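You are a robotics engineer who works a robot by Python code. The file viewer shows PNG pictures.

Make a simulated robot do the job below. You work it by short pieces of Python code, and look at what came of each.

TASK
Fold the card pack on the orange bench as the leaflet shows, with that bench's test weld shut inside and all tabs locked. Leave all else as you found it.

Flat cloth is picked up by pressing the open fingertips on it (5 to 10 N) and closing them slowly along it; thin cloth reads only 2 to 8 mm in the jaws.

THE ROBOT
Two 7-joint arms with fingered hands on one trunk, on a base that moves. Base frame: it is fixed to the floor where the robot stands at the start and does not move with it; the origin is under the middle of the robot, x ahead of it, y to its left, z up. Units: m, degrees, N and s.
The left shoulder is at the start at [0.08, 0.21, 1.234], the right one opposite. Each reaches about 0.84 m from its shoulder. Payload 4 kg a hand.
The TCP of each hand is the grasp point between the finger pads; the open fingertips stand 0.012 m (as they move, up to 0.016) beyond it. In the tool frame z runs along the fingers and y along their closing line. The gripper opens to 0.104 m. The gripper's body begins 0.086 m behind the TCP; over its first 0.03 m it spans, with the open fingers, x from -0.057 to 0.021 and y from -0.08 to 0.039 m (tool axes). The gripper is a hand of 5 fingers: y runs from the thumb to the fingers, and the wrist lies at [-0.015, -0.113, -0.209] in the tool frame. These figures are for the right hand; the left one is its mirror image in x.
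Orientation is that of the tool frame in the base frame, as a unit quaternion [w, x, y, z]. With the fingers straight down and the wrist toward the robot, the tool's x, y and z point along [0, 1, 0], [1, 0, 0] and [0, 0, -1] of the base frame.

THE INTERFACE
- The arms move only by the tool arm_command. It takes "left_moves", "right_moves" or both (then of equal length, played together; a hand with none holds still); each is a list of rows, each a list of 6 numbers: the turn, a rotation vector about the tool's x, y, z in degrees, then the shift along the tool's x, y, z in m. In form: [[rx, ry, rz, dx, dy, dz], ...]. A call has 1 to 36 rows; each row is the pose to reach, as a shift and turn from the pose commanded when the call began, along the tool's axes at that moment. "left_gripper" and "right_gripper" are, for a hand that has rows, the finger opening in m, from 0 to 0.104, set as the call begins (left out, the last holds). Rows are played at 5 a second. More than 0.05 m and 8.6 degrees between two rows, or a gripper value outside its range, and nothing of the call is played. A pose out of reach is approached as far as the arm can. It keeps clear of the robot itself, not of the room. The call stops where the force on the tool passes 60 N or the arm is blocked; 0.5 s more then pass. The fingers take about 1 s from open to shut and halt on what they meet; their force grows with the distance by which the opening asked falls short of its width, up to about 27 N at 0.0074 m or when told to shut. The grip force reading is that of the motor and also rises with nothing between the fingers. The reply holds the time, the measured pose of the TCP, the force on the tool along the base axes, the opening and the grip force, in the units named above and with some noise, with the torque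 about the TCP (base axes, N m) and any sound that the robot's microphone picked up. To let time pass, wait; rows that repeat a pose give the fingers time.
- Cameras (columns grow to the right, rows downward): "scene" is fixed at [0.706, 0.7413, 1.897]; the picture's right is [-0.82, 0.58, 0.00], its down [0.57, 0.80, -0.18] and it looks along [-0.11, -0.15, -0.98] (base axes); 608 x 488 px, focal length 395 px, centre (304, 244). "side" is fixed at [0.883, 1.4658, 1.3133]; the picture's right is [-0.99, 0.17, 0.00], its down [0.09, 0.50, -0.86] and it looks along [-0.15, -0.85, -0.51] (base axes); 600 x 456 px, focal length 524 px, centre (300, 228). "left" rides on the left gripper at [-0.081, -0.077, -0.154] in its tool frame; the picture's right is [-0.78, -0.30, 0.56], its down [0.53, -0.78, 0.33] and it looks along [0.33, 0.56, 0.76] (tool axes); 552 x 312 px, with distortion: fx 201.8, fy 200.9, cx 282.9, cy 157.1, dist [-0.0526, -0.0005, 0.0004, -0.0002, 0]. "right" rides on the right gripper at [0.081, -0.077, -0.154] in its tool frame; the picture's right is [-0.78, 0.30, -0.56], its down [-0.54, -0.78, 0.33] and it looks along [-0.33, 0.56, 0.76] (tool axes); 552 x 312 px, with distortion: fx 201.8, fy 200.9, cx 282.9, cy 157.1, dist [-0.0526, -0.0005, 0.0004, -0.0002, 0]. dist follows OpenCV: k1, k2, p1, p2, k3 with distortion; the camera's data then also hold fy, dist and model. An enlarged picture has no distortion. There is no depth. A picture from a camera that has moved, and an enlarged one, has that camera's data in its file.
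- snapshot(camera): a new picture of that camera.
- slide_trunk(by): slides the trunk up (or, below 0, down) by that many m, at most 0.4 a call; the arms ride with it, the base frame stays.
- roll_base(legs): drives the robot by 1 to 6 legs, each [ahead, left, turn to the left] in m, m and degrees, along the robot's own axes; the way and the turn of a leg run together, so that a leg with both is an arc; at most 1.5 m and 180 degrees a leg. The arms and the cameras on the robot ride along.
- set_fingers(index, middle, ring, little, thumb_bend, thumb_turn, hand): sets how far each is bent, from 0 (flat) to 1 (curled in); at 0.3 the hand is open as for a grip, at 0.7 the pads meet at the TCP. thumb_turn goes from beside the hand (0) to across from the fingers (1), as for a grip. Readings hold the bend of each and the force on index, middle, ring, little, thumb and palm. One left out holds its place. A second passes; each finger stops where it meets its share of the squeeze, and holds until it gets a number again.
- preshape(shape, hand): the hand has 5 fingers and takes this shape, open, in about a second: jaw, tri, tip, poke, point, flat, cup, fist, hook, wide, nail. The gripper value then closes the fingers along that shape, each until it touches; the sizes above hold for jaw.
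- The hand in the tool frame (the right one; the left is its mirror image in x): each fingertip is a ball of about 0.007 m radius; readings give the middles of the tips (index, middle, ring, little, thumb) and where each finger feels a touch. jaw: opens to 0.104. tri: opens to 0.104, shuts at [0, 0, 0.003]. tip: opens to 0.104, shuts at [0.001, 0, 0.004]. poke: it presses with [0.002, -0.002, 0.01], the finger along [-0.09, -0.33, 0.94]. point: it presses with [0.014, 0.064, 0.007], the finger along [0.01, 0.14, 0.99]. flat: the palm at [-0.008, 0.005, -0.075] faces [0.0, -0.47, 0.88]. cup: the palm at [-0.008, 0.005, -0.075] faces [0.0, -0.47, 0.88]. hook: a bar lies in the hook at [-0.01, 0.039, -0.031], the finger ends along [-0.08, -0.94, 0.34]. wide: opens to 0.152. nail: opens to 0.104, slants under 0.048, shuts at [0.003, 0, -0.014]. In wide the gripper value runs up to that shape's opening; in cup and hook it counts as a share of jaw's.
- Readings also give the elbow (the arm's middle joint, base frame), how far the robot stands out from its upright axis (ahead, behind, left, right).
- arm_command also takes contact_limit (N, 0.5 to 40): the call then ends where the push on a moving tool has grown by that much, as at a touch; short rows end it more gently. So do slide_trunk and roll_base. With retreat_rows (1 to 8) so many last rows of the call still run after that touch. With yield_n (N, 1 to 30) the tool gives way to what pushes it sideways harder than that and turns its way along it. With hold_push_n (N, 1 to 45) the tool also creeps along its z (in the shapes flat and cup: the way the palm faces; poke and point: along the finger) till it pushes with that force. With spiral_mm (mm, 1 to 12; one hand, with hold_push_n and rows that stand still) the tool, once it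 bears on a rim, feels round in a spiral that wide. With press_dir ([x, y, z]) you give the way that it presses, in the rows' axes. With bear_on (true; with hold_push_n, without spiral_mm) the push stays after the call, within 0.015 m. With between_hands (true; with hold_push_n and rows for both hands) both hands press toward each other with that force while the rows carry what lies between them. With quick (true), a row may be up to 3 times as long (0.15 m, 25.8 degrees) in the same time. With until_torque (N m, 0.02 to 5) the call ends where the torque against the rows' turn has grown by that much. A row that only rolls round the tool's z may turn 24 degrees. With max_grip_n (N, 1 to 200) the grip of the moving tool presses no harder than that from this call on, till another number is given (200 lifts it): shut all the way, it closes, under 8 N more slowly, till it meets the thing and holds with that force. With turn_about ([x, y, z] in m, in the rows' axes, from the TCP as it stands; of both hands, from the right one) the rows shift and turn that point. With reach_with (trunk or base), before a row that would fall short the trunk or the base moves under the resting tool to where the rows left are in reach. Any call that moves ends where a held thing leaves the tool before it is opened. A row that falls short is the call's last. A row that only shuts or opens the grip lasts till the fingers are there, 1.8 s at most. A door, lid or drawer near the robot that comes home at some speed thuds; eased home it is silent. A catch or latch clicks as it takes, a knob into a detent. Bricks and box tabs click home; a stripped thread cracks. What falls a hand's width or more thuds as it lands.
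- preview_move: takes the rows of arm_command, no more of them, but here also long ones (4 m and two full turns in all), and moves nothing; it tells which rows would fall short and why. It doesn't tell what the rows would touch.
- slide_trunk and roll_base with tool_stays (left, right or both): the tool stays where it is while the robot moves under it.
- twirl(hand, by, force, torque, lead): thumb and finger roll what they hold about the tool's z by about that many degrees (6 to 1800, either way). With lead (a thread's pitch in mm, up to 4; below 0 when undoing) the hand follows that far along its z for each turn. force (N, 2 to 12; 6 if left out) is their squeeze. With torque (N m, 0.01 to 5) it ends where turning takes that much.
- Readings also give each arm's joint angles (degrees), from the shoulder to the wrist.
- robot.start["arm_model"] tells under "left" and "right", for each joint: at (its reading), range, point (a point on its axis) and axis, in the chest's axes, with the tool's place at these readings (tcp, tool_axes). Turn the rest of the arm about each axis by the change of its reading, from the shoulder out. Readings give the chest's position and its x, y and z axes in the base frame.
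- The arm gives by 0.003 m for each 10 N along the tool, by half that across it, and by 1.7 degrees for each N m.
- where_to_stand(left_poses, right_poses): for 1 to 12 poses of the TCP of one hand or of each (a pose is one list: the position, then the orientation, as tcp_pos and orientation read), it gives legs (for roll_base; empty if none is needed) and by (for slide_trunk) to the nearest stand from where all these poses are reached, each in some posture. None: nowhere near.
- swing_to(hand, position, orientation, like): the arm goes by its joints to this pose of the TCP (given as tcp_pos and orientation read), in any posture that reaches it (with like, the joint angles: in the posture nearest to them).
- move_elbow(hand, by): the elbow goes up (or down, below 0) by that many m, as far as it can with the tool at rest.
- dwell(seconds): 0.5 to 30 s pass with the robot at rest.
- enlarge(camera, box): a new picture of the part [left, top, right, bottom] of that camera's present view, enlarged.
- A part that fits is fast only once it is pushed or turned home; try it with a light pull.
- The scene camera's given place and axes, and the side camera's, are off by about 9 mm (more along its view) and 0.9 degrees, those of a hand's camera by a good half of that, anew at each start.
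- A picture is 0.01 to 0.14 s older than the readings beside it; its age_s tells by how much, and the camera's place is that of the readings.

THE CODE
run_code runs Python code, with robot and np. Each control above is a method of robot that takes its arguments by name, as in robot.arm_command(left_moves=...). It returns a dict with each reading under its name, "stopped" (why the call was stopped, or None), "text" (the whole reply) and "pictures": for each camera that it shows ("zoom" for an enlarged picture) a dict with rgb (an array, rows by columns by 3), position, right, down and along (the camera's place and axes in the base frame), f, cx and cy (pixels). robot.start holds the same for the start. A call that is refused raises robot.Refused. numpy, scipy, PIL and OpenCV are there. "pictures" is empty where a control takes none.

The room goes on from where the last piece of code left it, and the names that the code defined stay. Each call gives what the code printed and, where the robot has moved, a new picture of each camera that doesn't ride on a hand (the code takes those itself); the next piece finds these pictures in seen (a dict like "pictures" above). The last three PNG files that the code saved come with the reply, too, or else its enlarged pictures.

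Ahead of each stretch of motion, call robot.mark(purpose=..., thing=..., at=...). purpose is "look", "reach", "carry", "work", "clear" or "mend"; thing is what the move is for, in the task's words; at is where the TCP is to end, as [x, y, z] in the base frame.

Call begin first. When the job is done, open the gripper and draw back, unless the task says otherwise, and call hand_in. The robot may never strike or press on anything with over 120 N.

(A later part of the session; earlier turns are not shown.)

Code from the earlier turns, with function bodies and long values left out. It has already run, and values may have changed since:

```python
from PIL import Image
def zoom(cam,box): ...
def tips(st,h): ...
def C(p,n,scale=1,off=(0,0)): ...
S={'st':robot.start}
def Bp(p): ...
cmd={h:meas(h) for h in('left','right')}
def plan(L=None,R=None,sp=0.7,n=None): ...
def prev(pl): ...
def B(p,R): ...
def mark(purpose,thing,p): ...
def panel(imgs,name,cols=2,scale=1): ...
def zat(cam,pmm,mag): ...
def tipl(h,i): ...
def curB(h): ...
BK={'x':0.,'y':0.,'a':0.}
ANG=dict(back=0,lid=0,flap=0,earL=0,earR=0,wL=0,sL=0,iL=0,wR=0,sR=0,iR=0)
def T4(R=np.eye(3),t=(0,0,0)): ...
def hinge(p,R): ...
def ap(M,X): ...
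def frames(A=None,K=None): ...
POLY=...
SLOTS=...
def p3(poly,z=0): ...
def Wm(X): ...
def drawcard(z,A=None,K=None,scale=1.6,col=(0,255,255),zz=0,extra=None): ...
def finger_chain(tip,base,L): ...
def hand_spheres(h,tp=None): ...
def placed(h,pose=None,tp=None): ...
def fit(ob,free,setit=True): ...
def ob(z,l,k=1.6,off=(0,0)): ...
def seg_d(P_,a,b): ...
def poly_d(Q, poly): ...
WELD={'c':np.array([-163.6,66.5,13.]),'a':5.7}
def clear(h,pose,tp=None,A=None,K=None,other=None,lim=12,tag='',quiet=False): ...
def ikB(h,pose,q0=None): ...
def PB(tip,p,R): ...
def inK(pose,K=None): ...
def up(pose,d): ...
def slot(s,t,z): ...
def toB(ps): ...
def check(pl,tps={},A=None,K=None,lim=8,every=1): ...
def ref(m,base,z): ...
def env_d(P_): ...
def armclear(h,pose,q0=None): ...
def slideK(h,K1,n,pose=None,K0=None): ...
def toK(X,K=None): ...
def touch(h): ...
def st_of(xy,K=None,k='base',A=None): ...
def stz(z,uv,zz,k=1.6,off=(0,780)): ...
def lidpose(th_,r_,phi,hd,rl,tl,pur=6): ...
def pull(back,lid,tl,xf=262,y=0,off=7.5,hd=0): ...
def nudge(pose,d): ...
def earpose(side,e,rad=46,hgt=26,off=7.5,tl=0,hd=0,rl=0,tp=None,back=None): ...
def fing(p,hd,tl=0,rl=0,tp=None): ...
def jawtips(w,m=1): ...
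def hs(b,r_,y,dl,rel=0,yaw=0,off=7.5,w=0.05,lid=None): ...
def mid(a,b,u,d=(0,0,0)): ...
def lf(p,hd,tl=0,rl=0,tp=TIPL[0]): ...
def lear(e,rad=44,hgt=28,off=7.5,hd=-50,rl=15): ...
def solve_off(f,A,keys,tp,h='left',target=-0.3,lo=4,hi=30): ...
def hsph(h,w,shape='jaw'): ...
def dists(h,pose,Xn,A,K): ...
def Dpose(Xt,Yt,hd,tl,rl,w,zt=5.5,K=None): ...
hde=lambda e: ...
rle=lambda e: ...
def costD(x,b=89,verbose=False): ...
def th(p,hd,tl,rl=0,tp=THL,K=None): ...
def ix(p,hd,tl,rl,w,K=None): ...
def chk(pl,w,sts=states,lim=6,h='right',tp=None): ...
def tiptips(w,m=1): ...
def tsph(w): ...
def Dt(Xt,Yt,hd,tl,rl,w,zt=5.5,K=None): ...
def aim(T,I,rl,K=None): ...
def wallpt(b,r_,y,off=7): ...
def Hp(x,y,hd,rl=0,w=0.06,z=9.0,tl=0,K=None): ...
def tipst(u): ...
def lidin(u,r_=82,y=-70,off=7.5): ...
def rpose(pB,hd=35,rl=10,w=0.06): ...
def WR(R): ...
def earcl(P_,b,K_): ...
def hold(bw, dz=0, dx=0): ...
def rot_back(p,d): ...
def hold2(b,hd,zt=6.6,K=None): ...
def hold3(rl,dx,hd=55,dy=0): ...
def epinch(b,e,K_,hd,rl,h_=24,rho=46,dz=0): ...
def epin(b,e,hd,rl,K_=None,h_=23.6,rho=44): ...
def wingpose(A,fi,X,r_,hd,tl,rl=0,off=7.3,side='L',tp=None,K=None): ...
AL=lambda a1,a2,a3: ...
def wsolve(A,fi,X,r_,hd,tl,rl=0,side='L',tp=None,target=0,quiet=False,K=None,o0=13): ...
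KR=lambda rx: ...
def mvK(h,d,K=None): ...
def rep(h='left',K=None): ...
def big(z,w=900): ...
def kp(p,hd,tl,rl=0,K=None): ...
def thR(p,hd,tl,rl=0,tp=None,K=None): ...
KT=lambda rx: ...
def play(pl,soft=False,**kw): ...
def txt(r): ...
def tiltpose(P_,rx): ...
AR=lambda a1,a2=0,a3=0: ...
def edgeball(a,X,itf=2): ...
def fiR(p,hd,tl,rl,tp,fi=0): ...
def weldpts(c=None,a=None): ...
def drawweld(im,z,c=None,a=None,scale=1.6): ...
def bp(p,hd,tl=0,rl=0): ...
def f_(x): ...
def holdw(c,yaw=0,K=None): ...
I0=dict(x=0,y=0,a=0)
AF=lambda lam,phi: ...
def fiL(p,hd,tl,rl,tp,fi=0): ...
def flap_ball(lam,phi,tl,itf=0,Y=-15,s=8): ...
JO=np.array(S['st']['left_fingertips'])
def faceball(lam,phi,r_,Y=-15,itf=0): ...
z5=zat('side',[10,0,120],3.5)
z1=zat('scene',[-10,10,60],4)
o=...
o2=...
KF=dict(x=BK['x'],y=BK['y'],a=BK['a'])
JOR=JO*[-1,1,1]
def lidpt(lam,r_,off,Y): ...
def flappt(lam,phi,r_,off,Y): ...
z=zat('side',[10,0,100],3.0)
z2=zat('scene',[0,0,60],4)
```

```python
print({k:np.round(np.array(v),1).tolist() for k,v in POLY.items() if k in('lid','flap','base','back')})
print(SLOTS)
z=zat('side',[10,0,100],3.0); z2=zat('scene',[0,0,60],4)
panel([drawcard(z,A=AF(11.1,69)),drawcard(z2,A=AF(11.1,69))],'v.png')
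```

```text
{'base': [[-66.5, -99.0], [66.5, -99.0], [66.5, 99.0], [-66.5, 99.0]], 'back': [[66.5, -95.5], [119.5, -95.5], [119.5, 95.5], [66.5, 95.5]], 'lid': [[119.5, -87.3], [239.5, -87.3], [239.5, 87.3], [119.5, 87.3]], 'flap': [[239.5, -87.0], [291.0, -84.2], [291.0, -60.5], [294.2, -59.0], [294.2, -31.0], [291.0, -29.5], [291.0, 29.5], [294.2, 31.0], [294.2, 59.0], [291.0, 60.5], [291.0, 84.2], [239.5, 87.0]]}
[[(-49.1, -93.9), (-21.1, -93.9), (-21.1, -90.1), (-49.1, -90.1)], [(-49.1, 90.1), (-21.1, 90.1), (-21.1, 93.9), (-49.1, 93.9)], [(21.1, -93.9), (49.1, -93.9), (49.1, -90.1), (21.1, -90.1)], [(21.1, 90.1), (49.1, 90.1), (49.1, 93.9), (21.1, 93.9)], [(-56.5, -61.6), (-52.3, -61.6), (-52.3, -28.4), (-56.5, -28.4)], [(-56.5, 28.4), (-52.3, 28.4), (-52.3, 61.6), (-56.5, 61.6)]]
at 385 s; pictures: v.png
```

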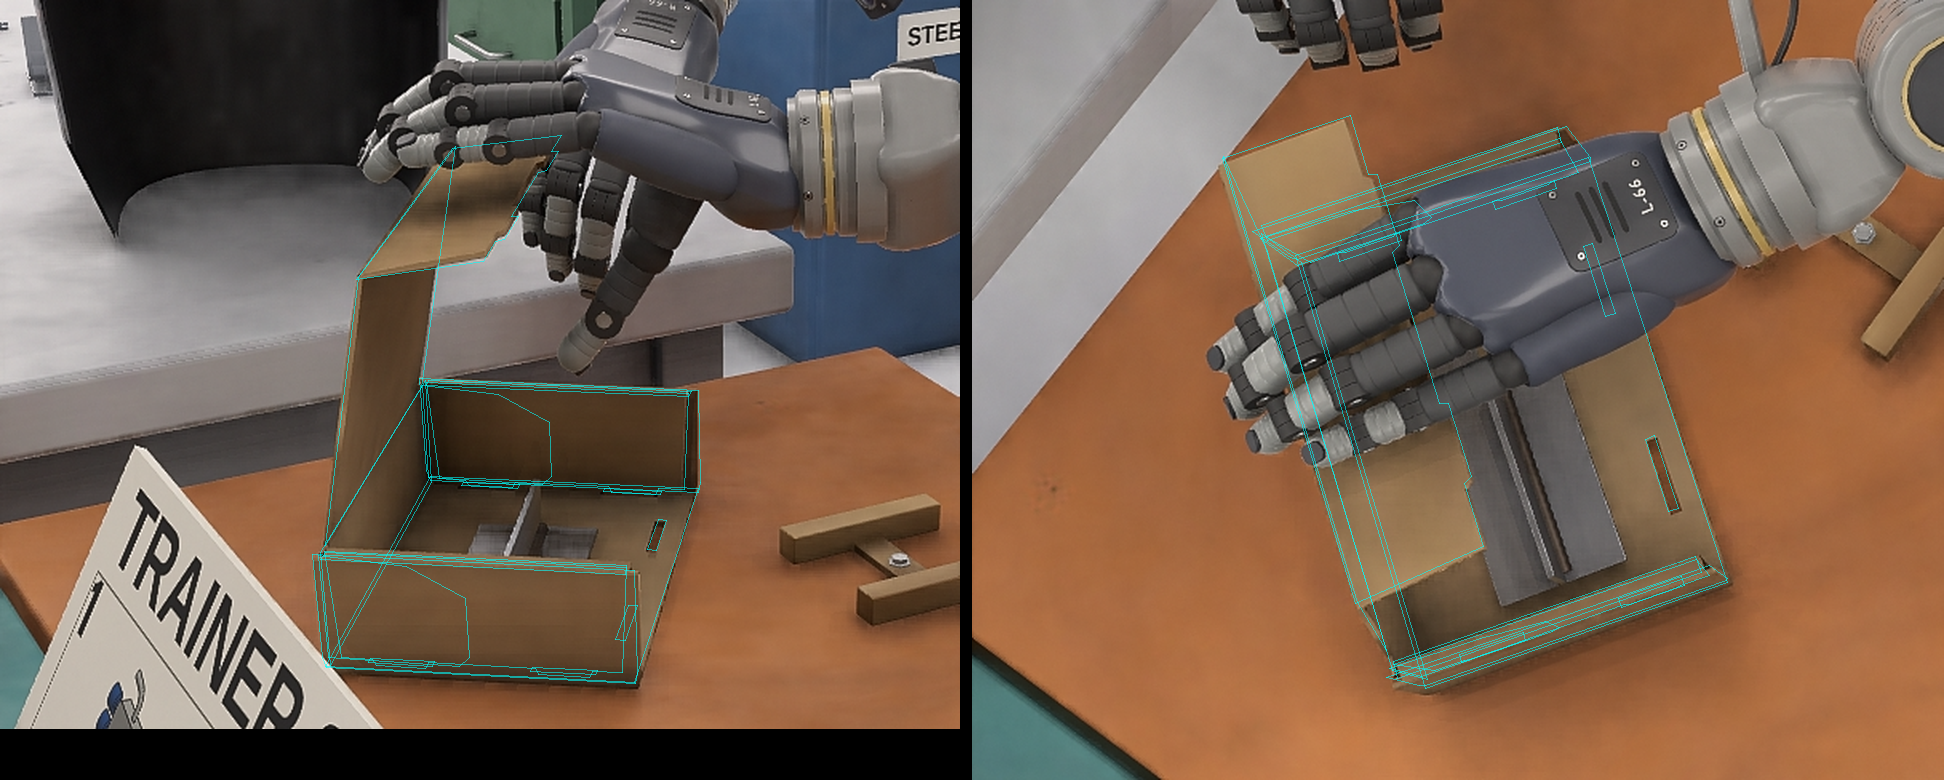

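```python
for hd in (75,80):
    w=[B(*fiR((-6,-104,72),hd+4,16,-11,JOR)),B(*fiR((0,-96.5,63),hd,15,-10,JOR))]
    pl=plan(R=w,sp=0.4); check(pl,{'right':JOR},A=AF(11.1,69),K=KF,lim=12); prev(pl)
    ps=fiR((0,-96.5,60),hd,15,-10,JOR)
    for lam in (50,60,70,80,89.4): clear('right',ps,JOR,A=AF(lam,69),K=KF,lim=8,tag=str(lam))
    print(armclear('right',ps))
    print(toK(ps[0],KF), toK(ps[0]+JOR*1000@ps[1].T,KF).round(1))
print(toK(curB('right')[0]+JOR*1000@curB('right')[1].T,KF).round(1))
```

```text
rows 7 [('r sR:f0tip', (3.0, 6)), ('r wR:f0tip', (4.4, 6)), ('r iR:f0tip', (4.7, 6)), ('r sR:f1tip', (6.0, 6)), ('r wR:f1tip', (7.1, 6)), ('r iR:f1tip', (9.3, 6))]
every row is in reach
right fingertips at the last pose, as now bent (base frame): [[0.774, 0.312, 0.856], [0.788, 0.303, 0.859], [0.801, 0.294, 0.866], [0.811, 0.285, 0.881], [0.755, 0.27, 0.846]]
50 {'sR:f0tip': -0.0, 'wR:f0tip': 1.4, 'iR:f0tip': 1.9, 'sR:f1tip': 3.1, 'wR:f1tip': 4.2, 'iR:f1tip': 6.8}
60 {'sR:f0tip': -0.0, 'wR:f0tip': 1.4, 'iR:f0tip': 1.9, 'sR:f1tip': 3.1, 'wR:f1tip': 4.2, 'iR:f1tip': 6.8, 'lid:f1': 7.1}
70 {'sR:f0tip': -0.0, 'wR:f0tip': 1.4, 'iR:f0tip': 1.9, 'sR:f1tip': 3.1, 'wR:f1tip': 4.2, 'iR:f1tip': 6.8, 'lid:f1tip': 7.5}
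80 {'sR:f0tip': -0.0, 'wR:f0tip': 1.4, 'iR:f0tip': 1.9, 'lid:f0tip': 2.3, 'sR:f1tip': 3.1, 'wR:f1tip': 4.2, 'iR:f1tip': 6.8, 'lid:f1tip': 7.6}
89.4 {'sR:f0tip': -0.0, 'wR:f0tip': 1.4, 'iR:f0tip': 1.9, 'sR:f1tip': 3.1, 'wR:f1tip': 4.2, 'lid:f0tip': 4.6, 'iR:f1tip': 6.8}
(array([ 107.,   48., -128.,  117.,   47.,  -32.,  -26.]), np.float64(0.0), array([-477., -376.,  238.]), array([-218., -225.,  221.]), {})
[  -9.8134 -153.9413   48.5898] [[  -0.   -96.5   60. ]
 [  17.3 -101.8   62.7]
 [  30.1 -106.6   68.6]
 [  40.7 -117.5   88.4]
 [ -23.8 -208.5   32.3]]
rows 6 [('r sR:f0tip', (3.0, 5)), ('r wR:f0tip', (4.4, 5)), ('r iR:f0tip', (4.7, 5)), ('r sR:f1tip', (5.8, 5)), ('r wR:f1tip', (7.1, 5)), ('r iR:f1tip', (8.6, 5))]
every row is in reach
right fingertips at the last pose, as now bent (base frame): [[0.777, 0.31, 0.857], [0.791, 0.302, 0.859], [0.805, 0.295, 0.866], [0.815, 0.287, 0.881], [0.762, 0.267, 0.846]]
50 {'sR:f0tip': -0.0, 'wR:f0tip': 1.4, 'iR:f0tip': 1.9, 'sR:f1tip': 2.8, 'wR:f1tip': 4.1, 'iR:f1tip': 5.9}
60 {'sR:f0tip': -0.0, 'wR:f0tip': 1.4, 'iR:f0tip': 1.9, 'sR:f1tip': 2.8, 'wR:f1tip': 4.1, 'lid:f1': 5.9, 'iR:f1tip': 5.9, 'lid:f1tip': 7.6}
70 {'sR:f0tip': -0.0, 'wR:f0tip': 1.4, 'iR:f0tip': 1.9, 'sR:f1tip': 2.8, 'wR:f1tip': 4.1, 'iR:f1tip': 5.9, 'lid:f1tip': 6.1, 'lid:f1': 7.8}
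80 {'sR:f0tip': -0.0, 'wR:f0tip': 1.4, 'iR:f0tip': 1.9, 'lid:f0tip': 2.3, 'sR:f1tip': 2.8, 'wR:f1tip': 4.1, 'iR:f1tip': 5.9, 'lid:f1tip': 6.1}
89.4 {'sR:f0tip': -0.0, 'wR:f0tip': 1.4, 'iR:f0tip': 1.9, 'sR:f1tip': 2.8, 'wR:f1tip': 4.1, 'lid:f0tip': 4.6, 'iR:f1tip': 5.9}
(array([ 103.,   51., -125.,  114.,   59.,  -31.,  -37.]), np.float64(0.0), array([-464., -390.,  248.]), array([-205., -239.,  221.]), {})
[  -4.7697 -154.578    48.5898] [[  -0.   -96.5   60. ]
 [  17.7 -100.3   62.7]
 [  30.9 -104.    68.6]
 [  42.4 -113.9   88.4]
 [ -14.  -210.1   32.3]]
[[ -25.1 -112.4   94.3]
 [  -7.1 -113.    97.5]
 [   6.3 -114.6  103.8]
 [  18.8 -123.2  123.5]
 [ -17.  -225.    60.9]]
at 387 s; pictures: scene, side
```

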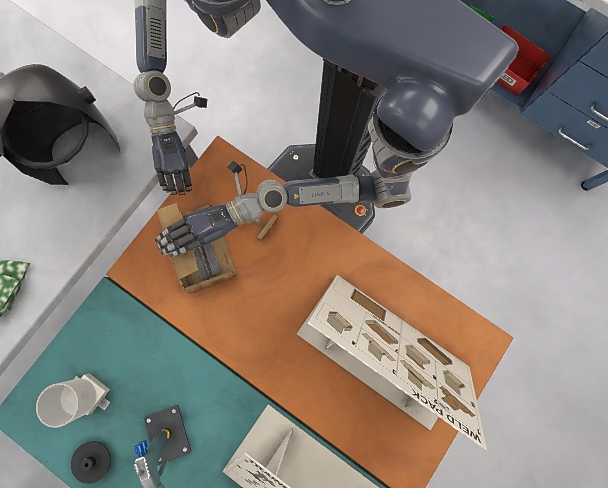

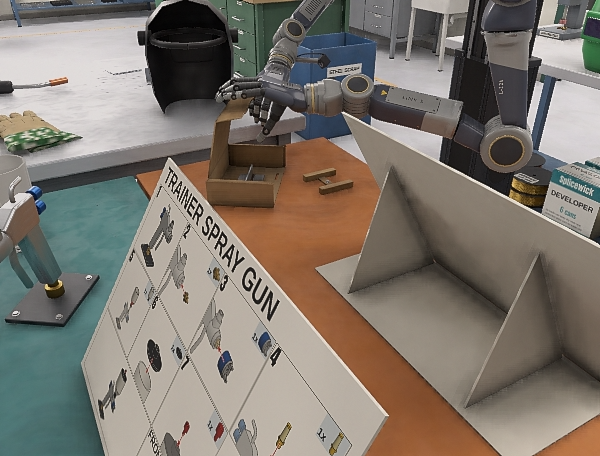

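```python
tgt=B(*fiR((0,-96.5,58),80,15,-10,JOR))
mark('reach','card pack (steady its right wall)',tgt[0])
w=[B(*fiR((-6,-103,74),84,16,-11,JOR)),B(*fiR((0,-96.5,64),80,15,-10,JOR))]
pl=plan(R=w,n=8); r=play(pl,right_gripper=0.104); rep('right')
z=zat('side',[0,-90,60],6); z2=zat('scene',[0,-90,60],6); z3=zoom('right',[100,0,500,226]); z3['cam']=C(z3,'r')
ex=[(*p,7) for p in Bp(tips(S['st'],'right'))*1000]
panel([drawcard(z,A=AF(11.1,69),extra=ex),drawcard(z2,A=AF(11.1,69),extra=ex),drawcard(z3,A=AF(11.1,69),extra=ex)],'v.png')
```

```text
t 389.6 stop None sound None | F(blank) [ 0.  -0.4  0.1] ff [0.0, 0.0, 0.1, 0.0, 0.0, 0.0] bend [0.31, 0.3, 0.3, 0.31, 0.3, 0.97] w 0.103
  tcp [  -5.4 -153.7   50.6] cmd [  -4.8 -154.6   52.6] tips [[-0.9, -97.9, 62.6], [15.6, -98.9, 64.3], [31.0, -103.7, 69.4], [41.3, -113.3, 91.7], [-15.1, -210.1, 33.3]]
  q [97.2, 58.6, -127.3, 115.3, 55.0, -23.4, -25.4]
at 392 s; pictures: scene, side, v.png
```

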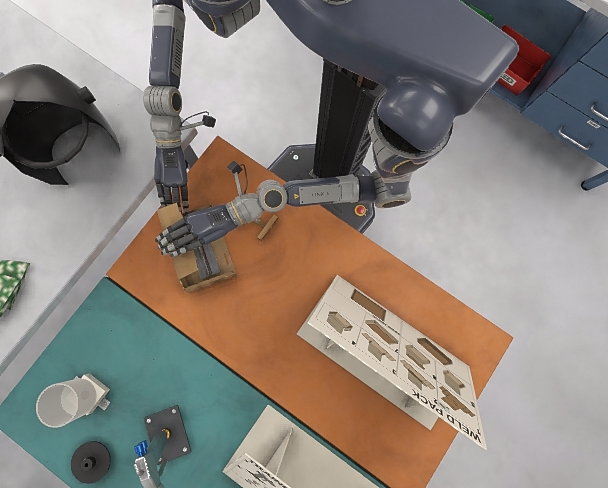

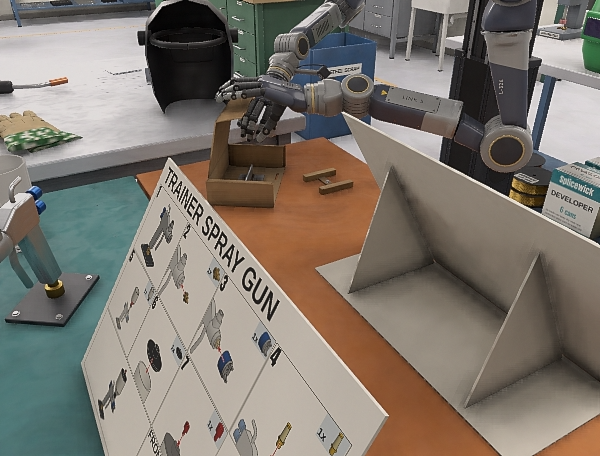

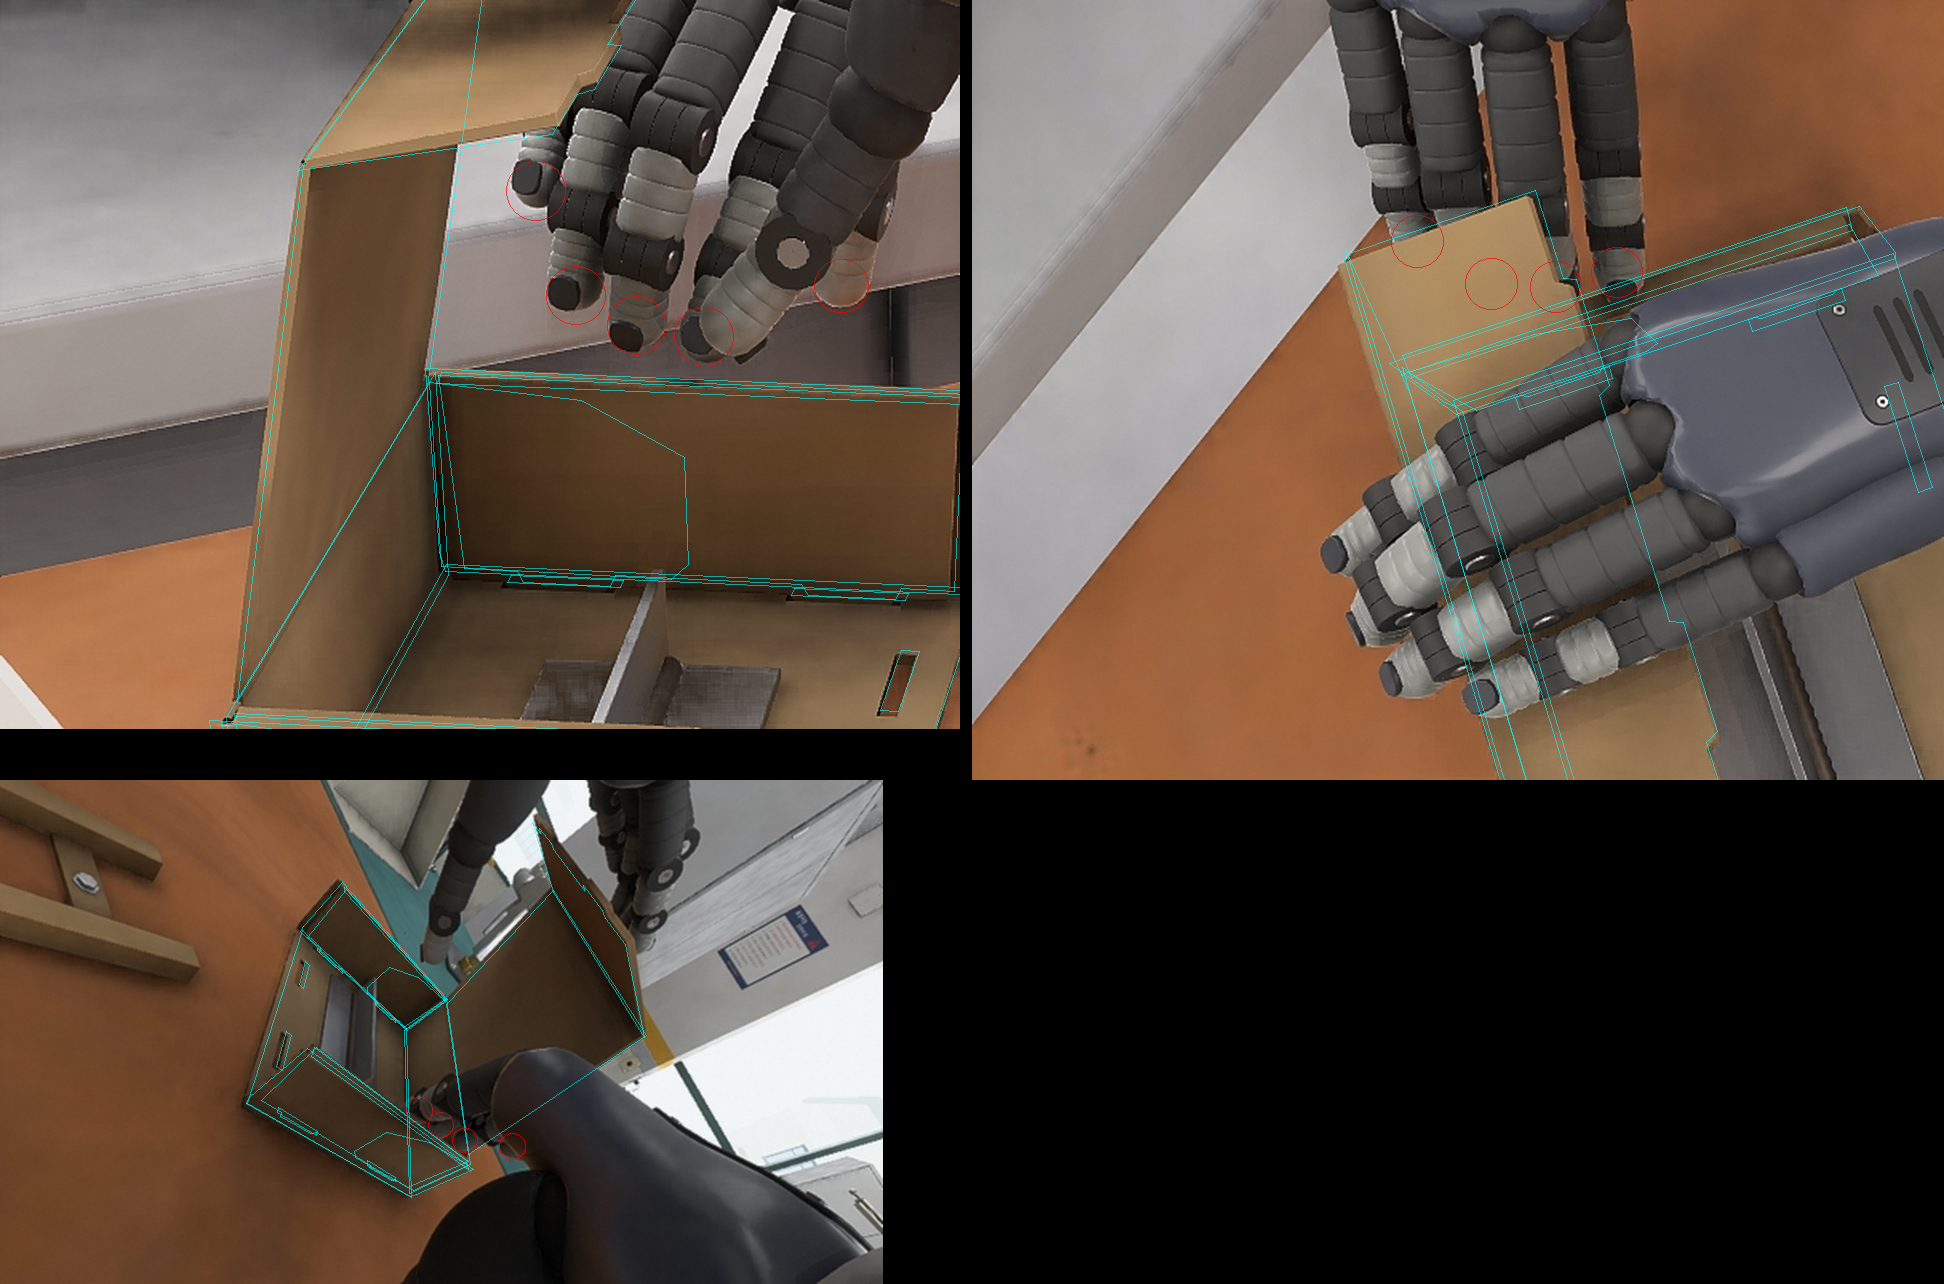

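```python
mark('work','card pack (hold its right wall down)',B(*fiR((0,-95.7,56),80,15,-10,JOR))[0])
pl=plan(R=[mvK('right',(0,0.8,-3)),mvK('right',(0,0.8,-8))],n=5); r=play(pl,soft=True,contact_limit=9); rep('right')
z=zat('side',[0,-90,60],6); z3=zoom('right',[100,50,350,191]); z3['cam']=C(z3,'r')
ex=[(*p,7) for p in Bp(tips(S['st'],'right'))*1000]
panel([drawcard(z,A=AF(11.1,69),extra=ex),drawcard(z3,A=AF(11.1,69),extra=ex)],'v.png')
```

```text
t 393.4 stop None sound None | F(blank) [-0.5 -1.6  3.2] ff [2.2, 0.9, 0.0, 0.0, 0.0, 0.0] bend [0.31, 0.3, 0.3, 0.31, 0.3, 0.97] w 0.103
  tcp [  -6.3 -152.4   46.8] cmd [  -4.8 -153.8   44.6] tips [[-1.9, -96.7, 59.3], [14.6, -97.7, 61.0], [30.0, -102.4, 66.1], [40.2, -112.3, 88.4], [-15.8, -208.6, 29.0]]
  q [96.9, 58.2, -128.1, 114.2, 55.1, -22.0, -26.0]
at 395 s; pictures: scene, side, v.png
```

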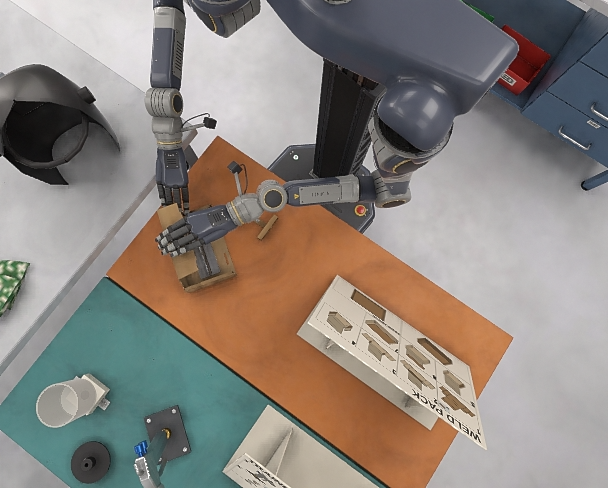

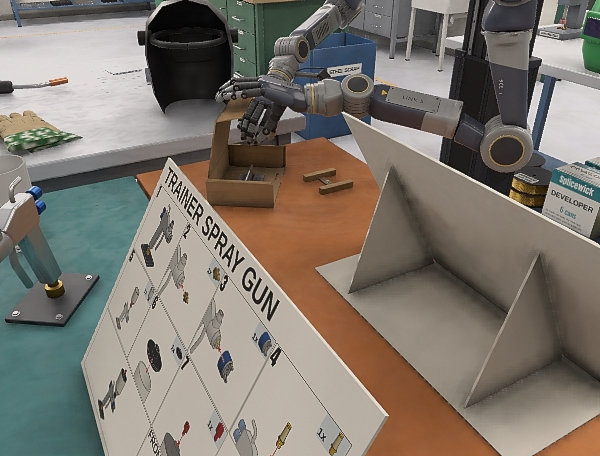

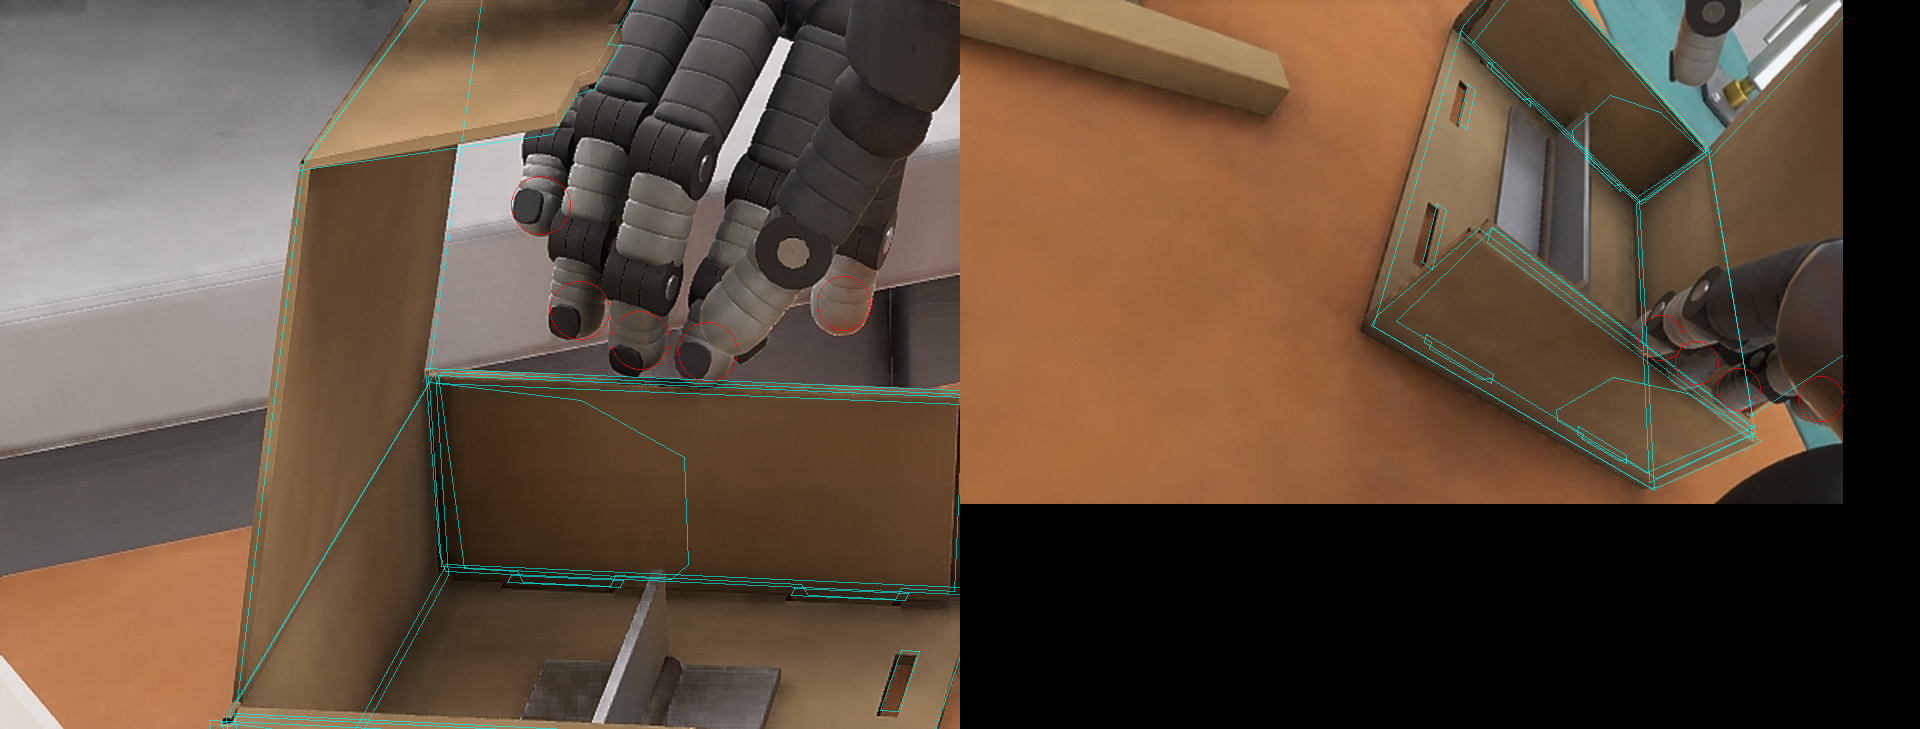

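```python
def dists(ps,tp,lam,phi):
    X,n=placed('left',ps,tp); M=frames(AF(lam,phi),KF); o={}
    for k in('lid','flap'):
        d=poly_d(ap(np.linalg.inv(M[k]),X[:,:3]),POLY[k])-X[:,3]
        for g in set(n): o[k+':'+g]=min(d[i] for i in range(len(n)) if n[i]==g)
    return o
def lam_of(ps,tp,l0,phi=69):
    lam=l0
    while lam<95:
        o=dists(ps,tp,lam,phi); m=min(v for k,v in o.items() if ':f' in k)
        if m>=0: break
        lam+=0.25
    return lam,o
def corner(lam): return lidpt(lam,121.3,0,0)
TA=jawtips(0.078,-1)
Yi=-14
way=[(11,50,None),(25,46,None),(40,41,None),(55,35,None),(66,31,None),(73,29,89),(79,28,89)]
W_=[]
for lam,tl,r_ in way:
    if r_ is None:
        c=corner(lam); p=c+[31,Yi,-6]
        if lam==11: p=c+[31,Yi,2]
    else: p=lidpt(lam,r_,7,Yi)
    ps=fiL(p,0,tl,0,TA); W_.append(B(*ps))
    l,o=lam_of(ps,TA,max(11,lam-12))
    print(lam,tl,p.round(1),'->',l,{k:round(v,1) for k,v in sorted(o.items(),key=lambda x:x[1])[:4]},'th',toK(ps[0]+TA[4]*1000@ps[1].T,KF).round(0),'thumb-flap',round(min(o['flap:thumb'],o['flap:thtip']),1),'palm',round(o['flap:palm'],1))
pl=plan(L=W_,n=24); l=11
for i,p in enumerate(pl['left']):
    ps=toB(p); l,o=lam_of(ps,TA,l); k=min(o,key=o.get)
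    print(i,l,k,round(o[k],1),toK(ps[0]+TA[0]*1000@ps[1].T,KF).round(0),'thumb-flap',round(min(o['flap:thumb'],o['flap:thtip']),1),'palm',round(o['flap:palm'],1))
prev(pl)
```

```text
11 50 [ 73.9 -14.  172.7] -> 11 {'flap:f3': np.float64(12.9), 'lid:f3': np.float64(13.9), 'flap:f3tip': np.float64(14.1), 'lid:f3tip': np.float64(14.5)} th [ 14.  -9. 102.] thumb-flap 21.8 palm 16.5
25 46 [ 45.8 -14.  155.6] -> 19.5 {'flap:f3tip': np.float64(0.1), 'lid:f3tip': np.float64(0.8), 'flap:f0': np.float64(1.4), 'lid:f0': np.float64(1.8)} th [-19.  -9.  89.] thumb-flap 30.2 palm 19.3
40 41 [ 19.  -14.  138.6] -> 34.5 {'lid:f3tip': np.float64(0.4), 'flap:f3tip': np.float64(0.7), 'lid:f0': np.float64(1.8), 'flap:f0': np.float64(2.3)} th [-51.  -9.  78.] thumb-flap 26.0 palm 36.7
55 35 [ -2.4 -14.  115.3] -> 51.75 {'lid:f1tip': np.float64(0.3), 'lid:f0tip': np.float64(0.3), 'lid:f2tip': np.float64(2.3), 'lid:f0': np.float64(6.4)} th [-79.  -9.  63.] thumb-flap 20.0 palm 50.7
66 31 [-13.8 -14.   95.1] -> 66.25 {'lid:f1tip': np.float64(0.2), 'lid:f0tip': np.float64(0.2), 'lid:f2tip': np.float64(3.1), 'lid:f0': np.float64(10.8)} th [-94.  -9.  48.] thumb-flap 12.1 palm 55.7
73 29 [-17.1 -14.   84.8] -> 73.25 {'lid:f1tip': np.float64(0.4), 'lid:f0tip': np.float64(0.4), 'lid:f2tip': np.float64(3.6), 'flap:thtip': np.float64(10.3)} th [-99.  -9.  40.] thumb-flap 10.3 palm 59.0
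79 28 [-20.1 -14.   75.9] -> 79.25 {'lid:f1tip': np.float64(0.4), 'lid:f0tip': np.float64(0.4), 'lid:f2tip': np.float64(3.8), 'lid:f0': np.float64(14.0)} th [-102.   -9.   33.] thumb-flap 15.4 palm 62.7
0 11 flap:f1tip 3.0 [ 49.  -9. 179.] thumb-flap 39.1 palm 31.3
1 11 flap:f2tip 7.6 [ 57. -10. 179.] thumb-flap 32.8 palm 27.7
2 11 lid:f2tip 13.7 [ 65. -11. 178.] thumb-flap 26.4 palm 23.9
3 11 flap:f3tip 15.1 [ 70. -12. 176.] thumb-flap 22.8 palm 20.7
4 11 flap:f3 14.3 [ 73. -13. 174.] thumb-flap 21.4 palm 18.4
5 11 flap:f3 12.7 [ 74. -14. 172.] thumb-flap 21.9 palm 16.4
6 11 flap:f3 9.3 [ 71. -14. 169.] thumb-flap 25.7 palm 14.7
7 11 flap:f3tip 3.4 [ 63. -14. 165.] thumb-flap 33.9 palm 13.6
8 14.5 lid:f0 0.1 [ 53. -14. 160.] thumb-flap 34.8 palm 15.5
9 20.0 flap:f3tip 0.1 [ 45. -14. 155.] thumb-flap 29.8 palm 19.8
10 24.25 flap:f3tip 0.3 [ 38. -14. 151.] thumb-flap 27.3 palm 24.4
11 28.0 flap:f3tip 0.1 [ 31. -14. 146.] thumb-flap 26.9 palm 28.9
12 31.75 lid:f3tip 0.1 [ 24. -14. 142.] thumb-flap 26.8 palm 33.5
13 35.5 lid:f3tip 0.3 [ 17. -14. 137.] thumb-flap 25.8 palm 37.7
14 39.0 lid:f3tip 0.4 [ 12. -14. 132.] thumb-flap 25.4 palm 41.1
15 43.0 lid:f1tip 0.2 [  6. -14. 126.] thumb-flap 24.2 palm 44.6
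16 47.75 lid:f1tip 0.3 [  2. -14. 121.] thumb-flap 21.2 palm 48.3
17 52.5 lid:f1tip 0.2 [ -3. -14. 114.] thumb-flap 20.0 palm 51.0
18 57.75 lid:f1tip 0.2 [ -8. -14. 107.] thumb-flap 17.7 palm 53.0
19 63.25 lid:f1tip 0.3 [-12. -14.  99.] thumb-flap 14.1 palm 54.7
20 68.25 lid:f1tip 0.2 [-15. -14.  92.] thumb-flap 11.0 palm 56.5
21 73.25 lid:f1tip 0.1 [-17. -14.  84.] thumb-flap 10.5 palm 58.8
22 77.0 lid:f1tip 0.0 [-19. -14.  79.] thumb-flap 13.1 palm 61.0
23 79.25 lid:f1tip 0.4 [-20. -14.  76.] thumb-flap 15.4 palm 62.7
every row is in reach
left fingertips at the last pose, as now bent (base frame): [[0.805, 0.423, 0.888], [0.811, 0.439, 0.887], [0.814, 0.454, 0.891], [0.807, 0.473, 0.906], [0.706, 0.457, 0.834]]
at 397 s; pictures: scene, side
```

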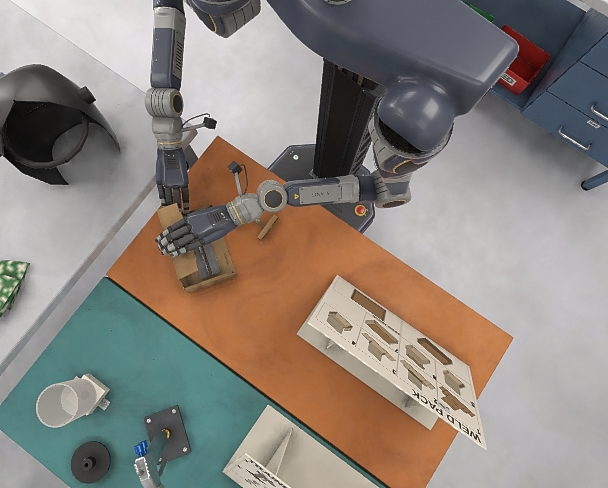

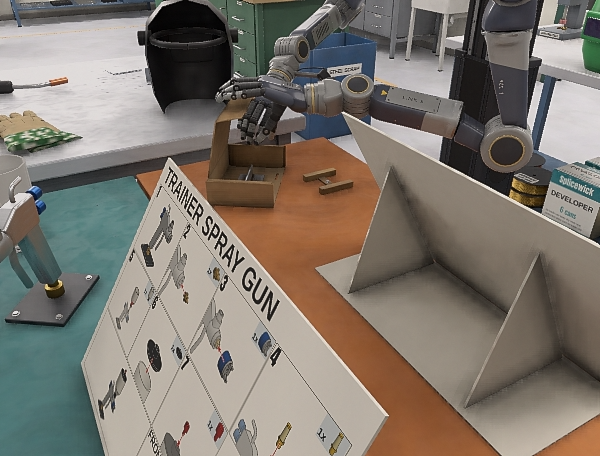

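```python
W2=[B(*fiL((57,-12,175),2,50,0,TA)),B(*fiL((42,-14,157),0,46,0,TA)),B(*fiL((17,-14,138),0,41,0,TA))]+W_[3:]
pl=plan(L=W2,n=26); l=11
out=[]
for i,p in enumerate(pl['left']):
    ps=toB(p); l,o=lam_of(ps,TA,l); out.append((l,min(o,key=o.get),round(min(o['flap:thumb'],o['flap:thtip'],o['flap:palm']))))
print(out)
r0=cmd['right']; r1=mvK('right',(0.5,-1.8,-4.5))
pl['right']=[(r0[0]+(r1[0]-r0[0])*min(1,(i+1)/4),r0[1]) for i in range(26)]
check({'left':pl['left']},{'left':TA},A=lambda i:AF(out[i][0],69),K=KF,lim=10,every=2)
mark('work','card pack lid (fold it down)',pl['left'][-1][0])
r=play(pl,left_gripper=0.078); rep('left'); rep('right')
z=zat('side',[-20,0,50],4.5); z3=zoom('right',[80,50,330,191]); z3['cam']=C(z3,'r'); z2=zat('scene',[-20,0,40],4.5); z4=zoom('left',[60,0,460,226]); z4['cam']=C(z4,'l')
ex=[(*p,7) for p in Bp(tips(S['st'],'left'))*1000]
panel([drawcard(q,A=AF(77,69),extra=ex) for q in (z,z2,z3,z4)],'v.png')
```

```text
[(11, 'flap:f1tip', 32), (11, 'flap:f1tip', 31), (11, 'flap:f2tip', 28), (11, 'lid:f2tip', 27), (11, 'lid:f2tip', 25), (11, 'flap:f0tip', 23), (11.5, 'lid:f0tip', 22), (15.5, 'flap:f0', 21), (19.5, 'lid:f0', 22), (22.75, 'flap:f3tip', 24), (26.75, 'flap:f3tip', 28), (30.0, 'flap:f3tip', 28), (33.25, 'flap:f3tip', 27), (36.25, 'lid:f3tip', 26), (39.0, 'lid:f3tip', 26), (42.0, 'lid:f1tip', 25), (45.5, 'lid:f1tip', 23), (49.0, 'lid:f1tip', 21), (53.0, 'lid:f1tip', 20), (57.25, 'lid:f1tip', 18), (61.75, 'lid:f1tip', 15), (66.0, 'lid:f1tip', 12), (70.0, 'lid:f1tip', 10), (74.25, 'lid:f1tip', 11), (77.5, 'lid:f1tip', 13), (79.25, 'lid:f1tip', 15)]
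rows 26 [('l lid:f1tip', (0.1, 22)), ('l lid:f0tip', (0.1, 6)), ('l lid:f0', (0.1, 8)), ('l flap:f0tip', (0.3, 6)), ('l lid:f3tip', (0.3, 14)), ('l flap:f3tip', (0.3, 10)), ('l flap:f0', (0.5, 8)), ('l lid:f2tip', (1.4, 6)), ('l flap:f2tip', (1.9, 6)), ('l flap:f1tip', (2.1, 0)), ('l flap:f3', (3.2, 14)), ('l flap:f2', (3.6, 8)), ('l lid:f2', (3.7, 8)), ('l lid:f3', (4.1, 14)), ('l lid:f1', (5.4, 8)), ('l flap:f1', (5.9, 8))]
t 403.2 stop None sound None | F(blank) [ 0.  -0.4  1.4] ff [1.1, 0.9, 0.0, 0.0, 0.1, 0.1] bend [0.4, 0.4, 0.4, 0.4, 0.4, 0.99] w 0.0793
  tcp [-62.3  -6.7  58.6] cmd [-62.6  -8.3  57.9] tips [[-19.5, -12.9, 75.4], [-20.2, 3.2, 76.5], [-21.2, 19.6, 80.3], [-25.6, 36.6, 93.8], [-102.3, -6.1, 33.7]]
  q [-42.6, -14.4, 5.2, 109.4, -12.5, -30.8, 15.0]
t 403.2 stop None sound None | F(blank) [1.3 1.6 8.8] ff [10.0, 0.0, 0.0, 0.0, 0.0, 0.0] bend [0.34, 0.3, 0.3, 0.31, 0.3, 0.97] w 0.1006
  tcp [  -4.9 -151.4   45.3] cmd [  -4.3 -155.6   40.1] tips [[-0.2, -97.2, 55.8], [16.6, -96.5, 60.7], [31.5, -101.8, 65.5], [41.6, -112.0, 87.6], [-14.5, -207.3, 26.6]]
  q [96.8, 58.7, -128.9, 113.6, 56.2, -19.8, -26.8]
at 403 s; pictures: scene, side, v.png
```

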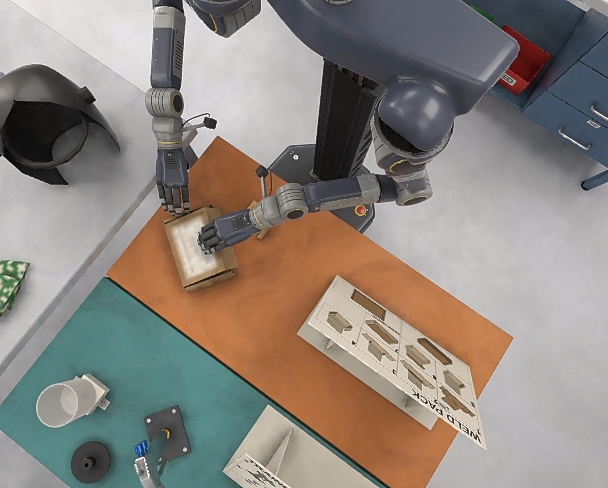

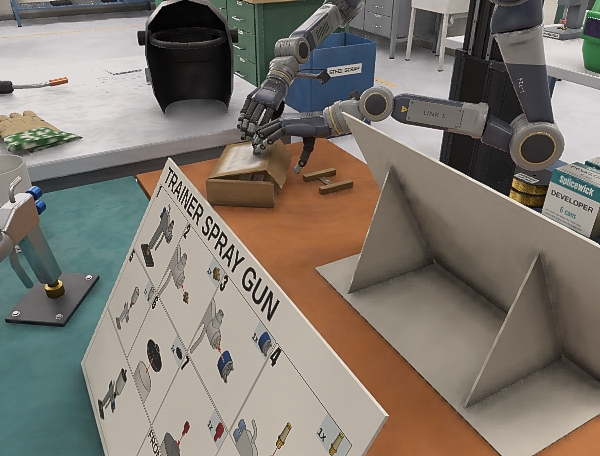

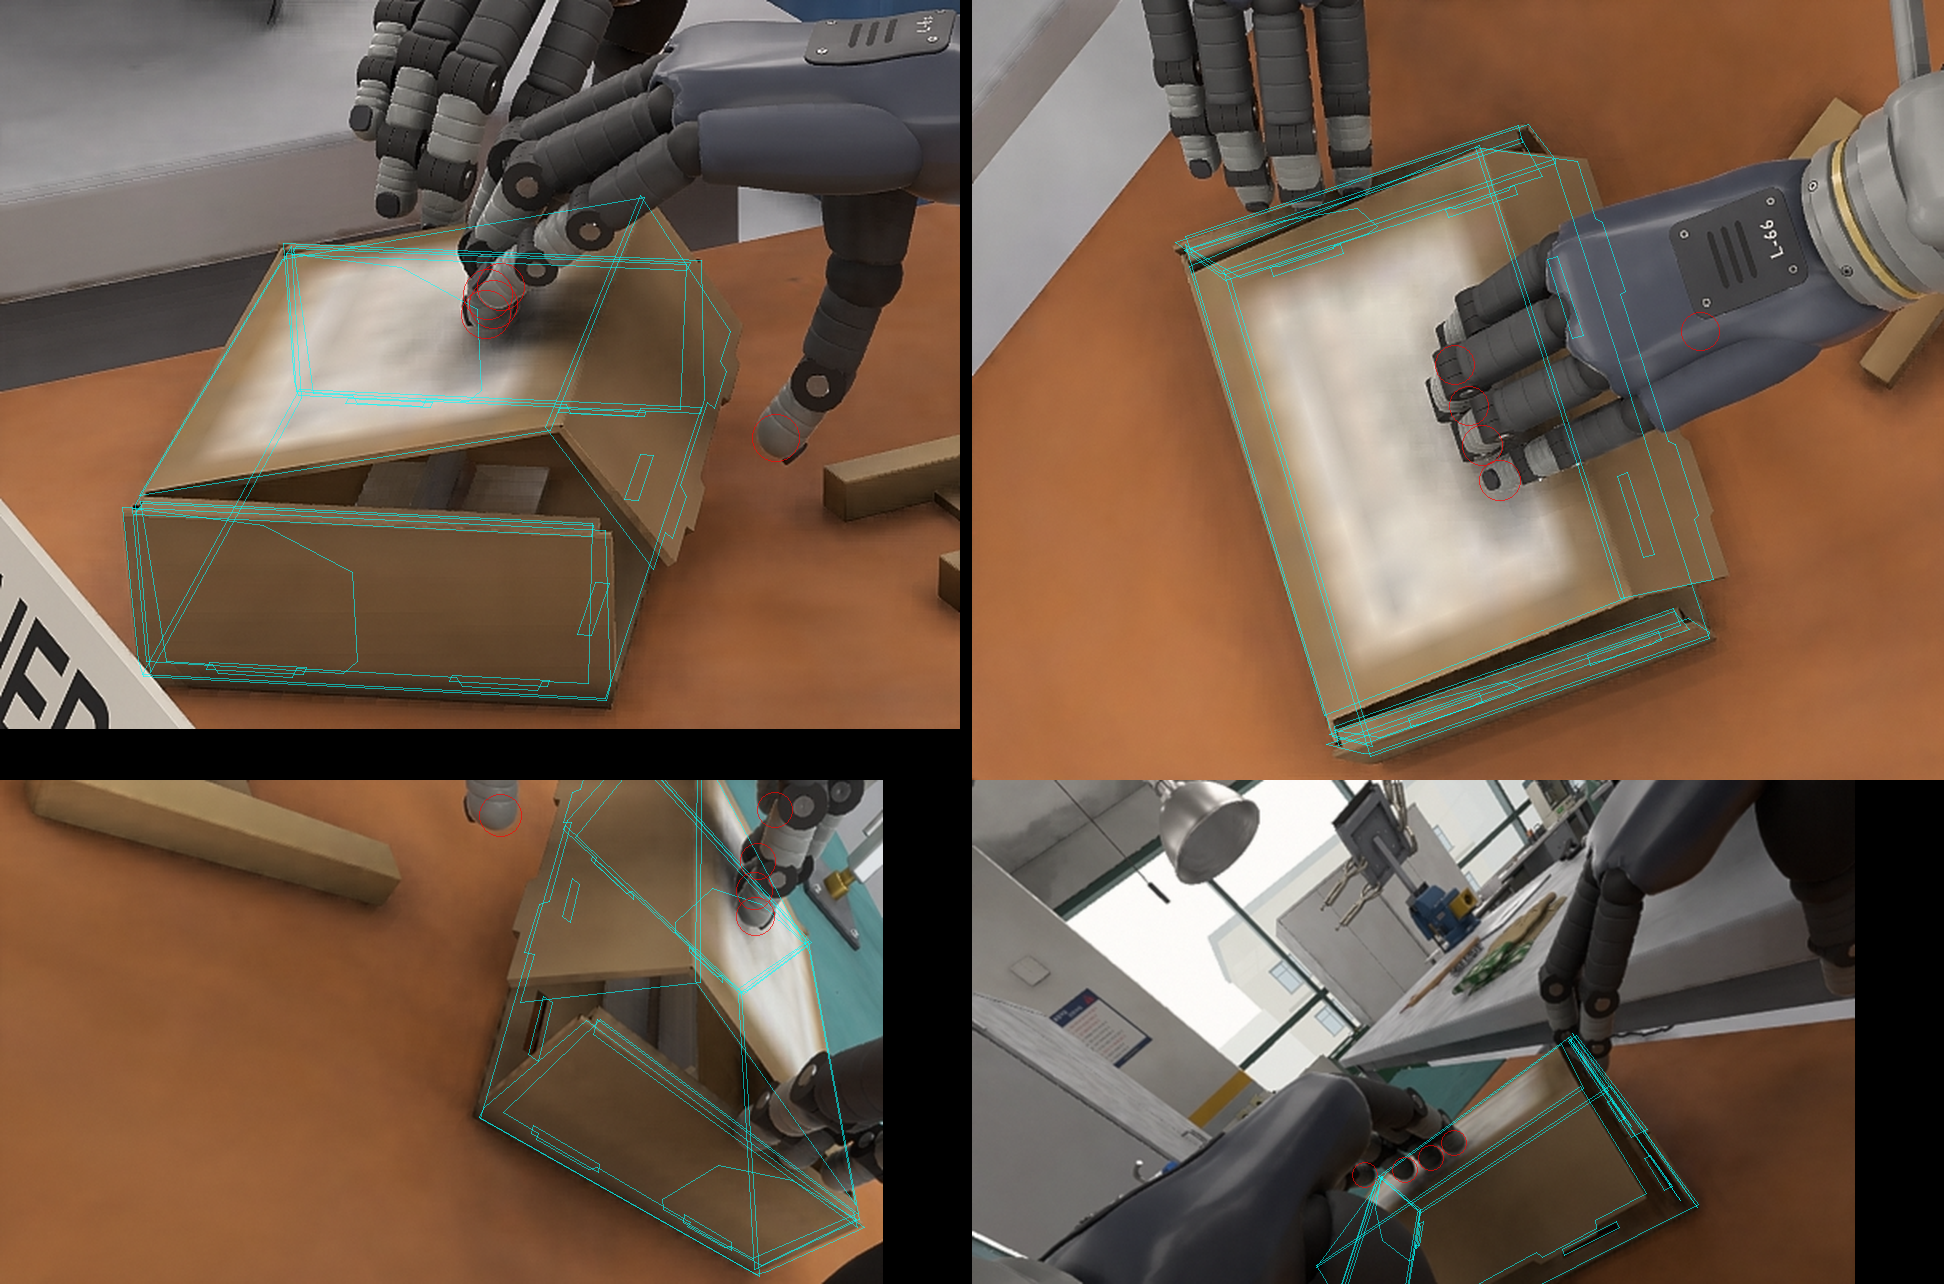

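```python
za=zat('side',[-15,20,35],6); zb=zat('scene',[0,0,40],5); zc=zoom('right',[170,80,340,176]); zc['cam']=C(zc,'r'); zd=zoom('left',[270,130,440,226+50]); zd['cam']=C(zd,'l')
up=lambda z,k=1.6: Image.fromarray(np.asarray(z['rgb'])).resize((int(z['rgb'].shape[1]*k),int(z['rgb'].shape[0]*k)),Image.LANCZOS)
panel([up(za),up(zb)],'v.png'); panel([up(zc),up(zd)],'w.png')
print([q['rgb'].shape for q in (za,zb,zc,zd)])
```

```text
[(456, 600, 3), (488, 608, 3), (315, 552, 3), (315, 552, 3)]
at 403 s; pictures: v.png, w.png
```

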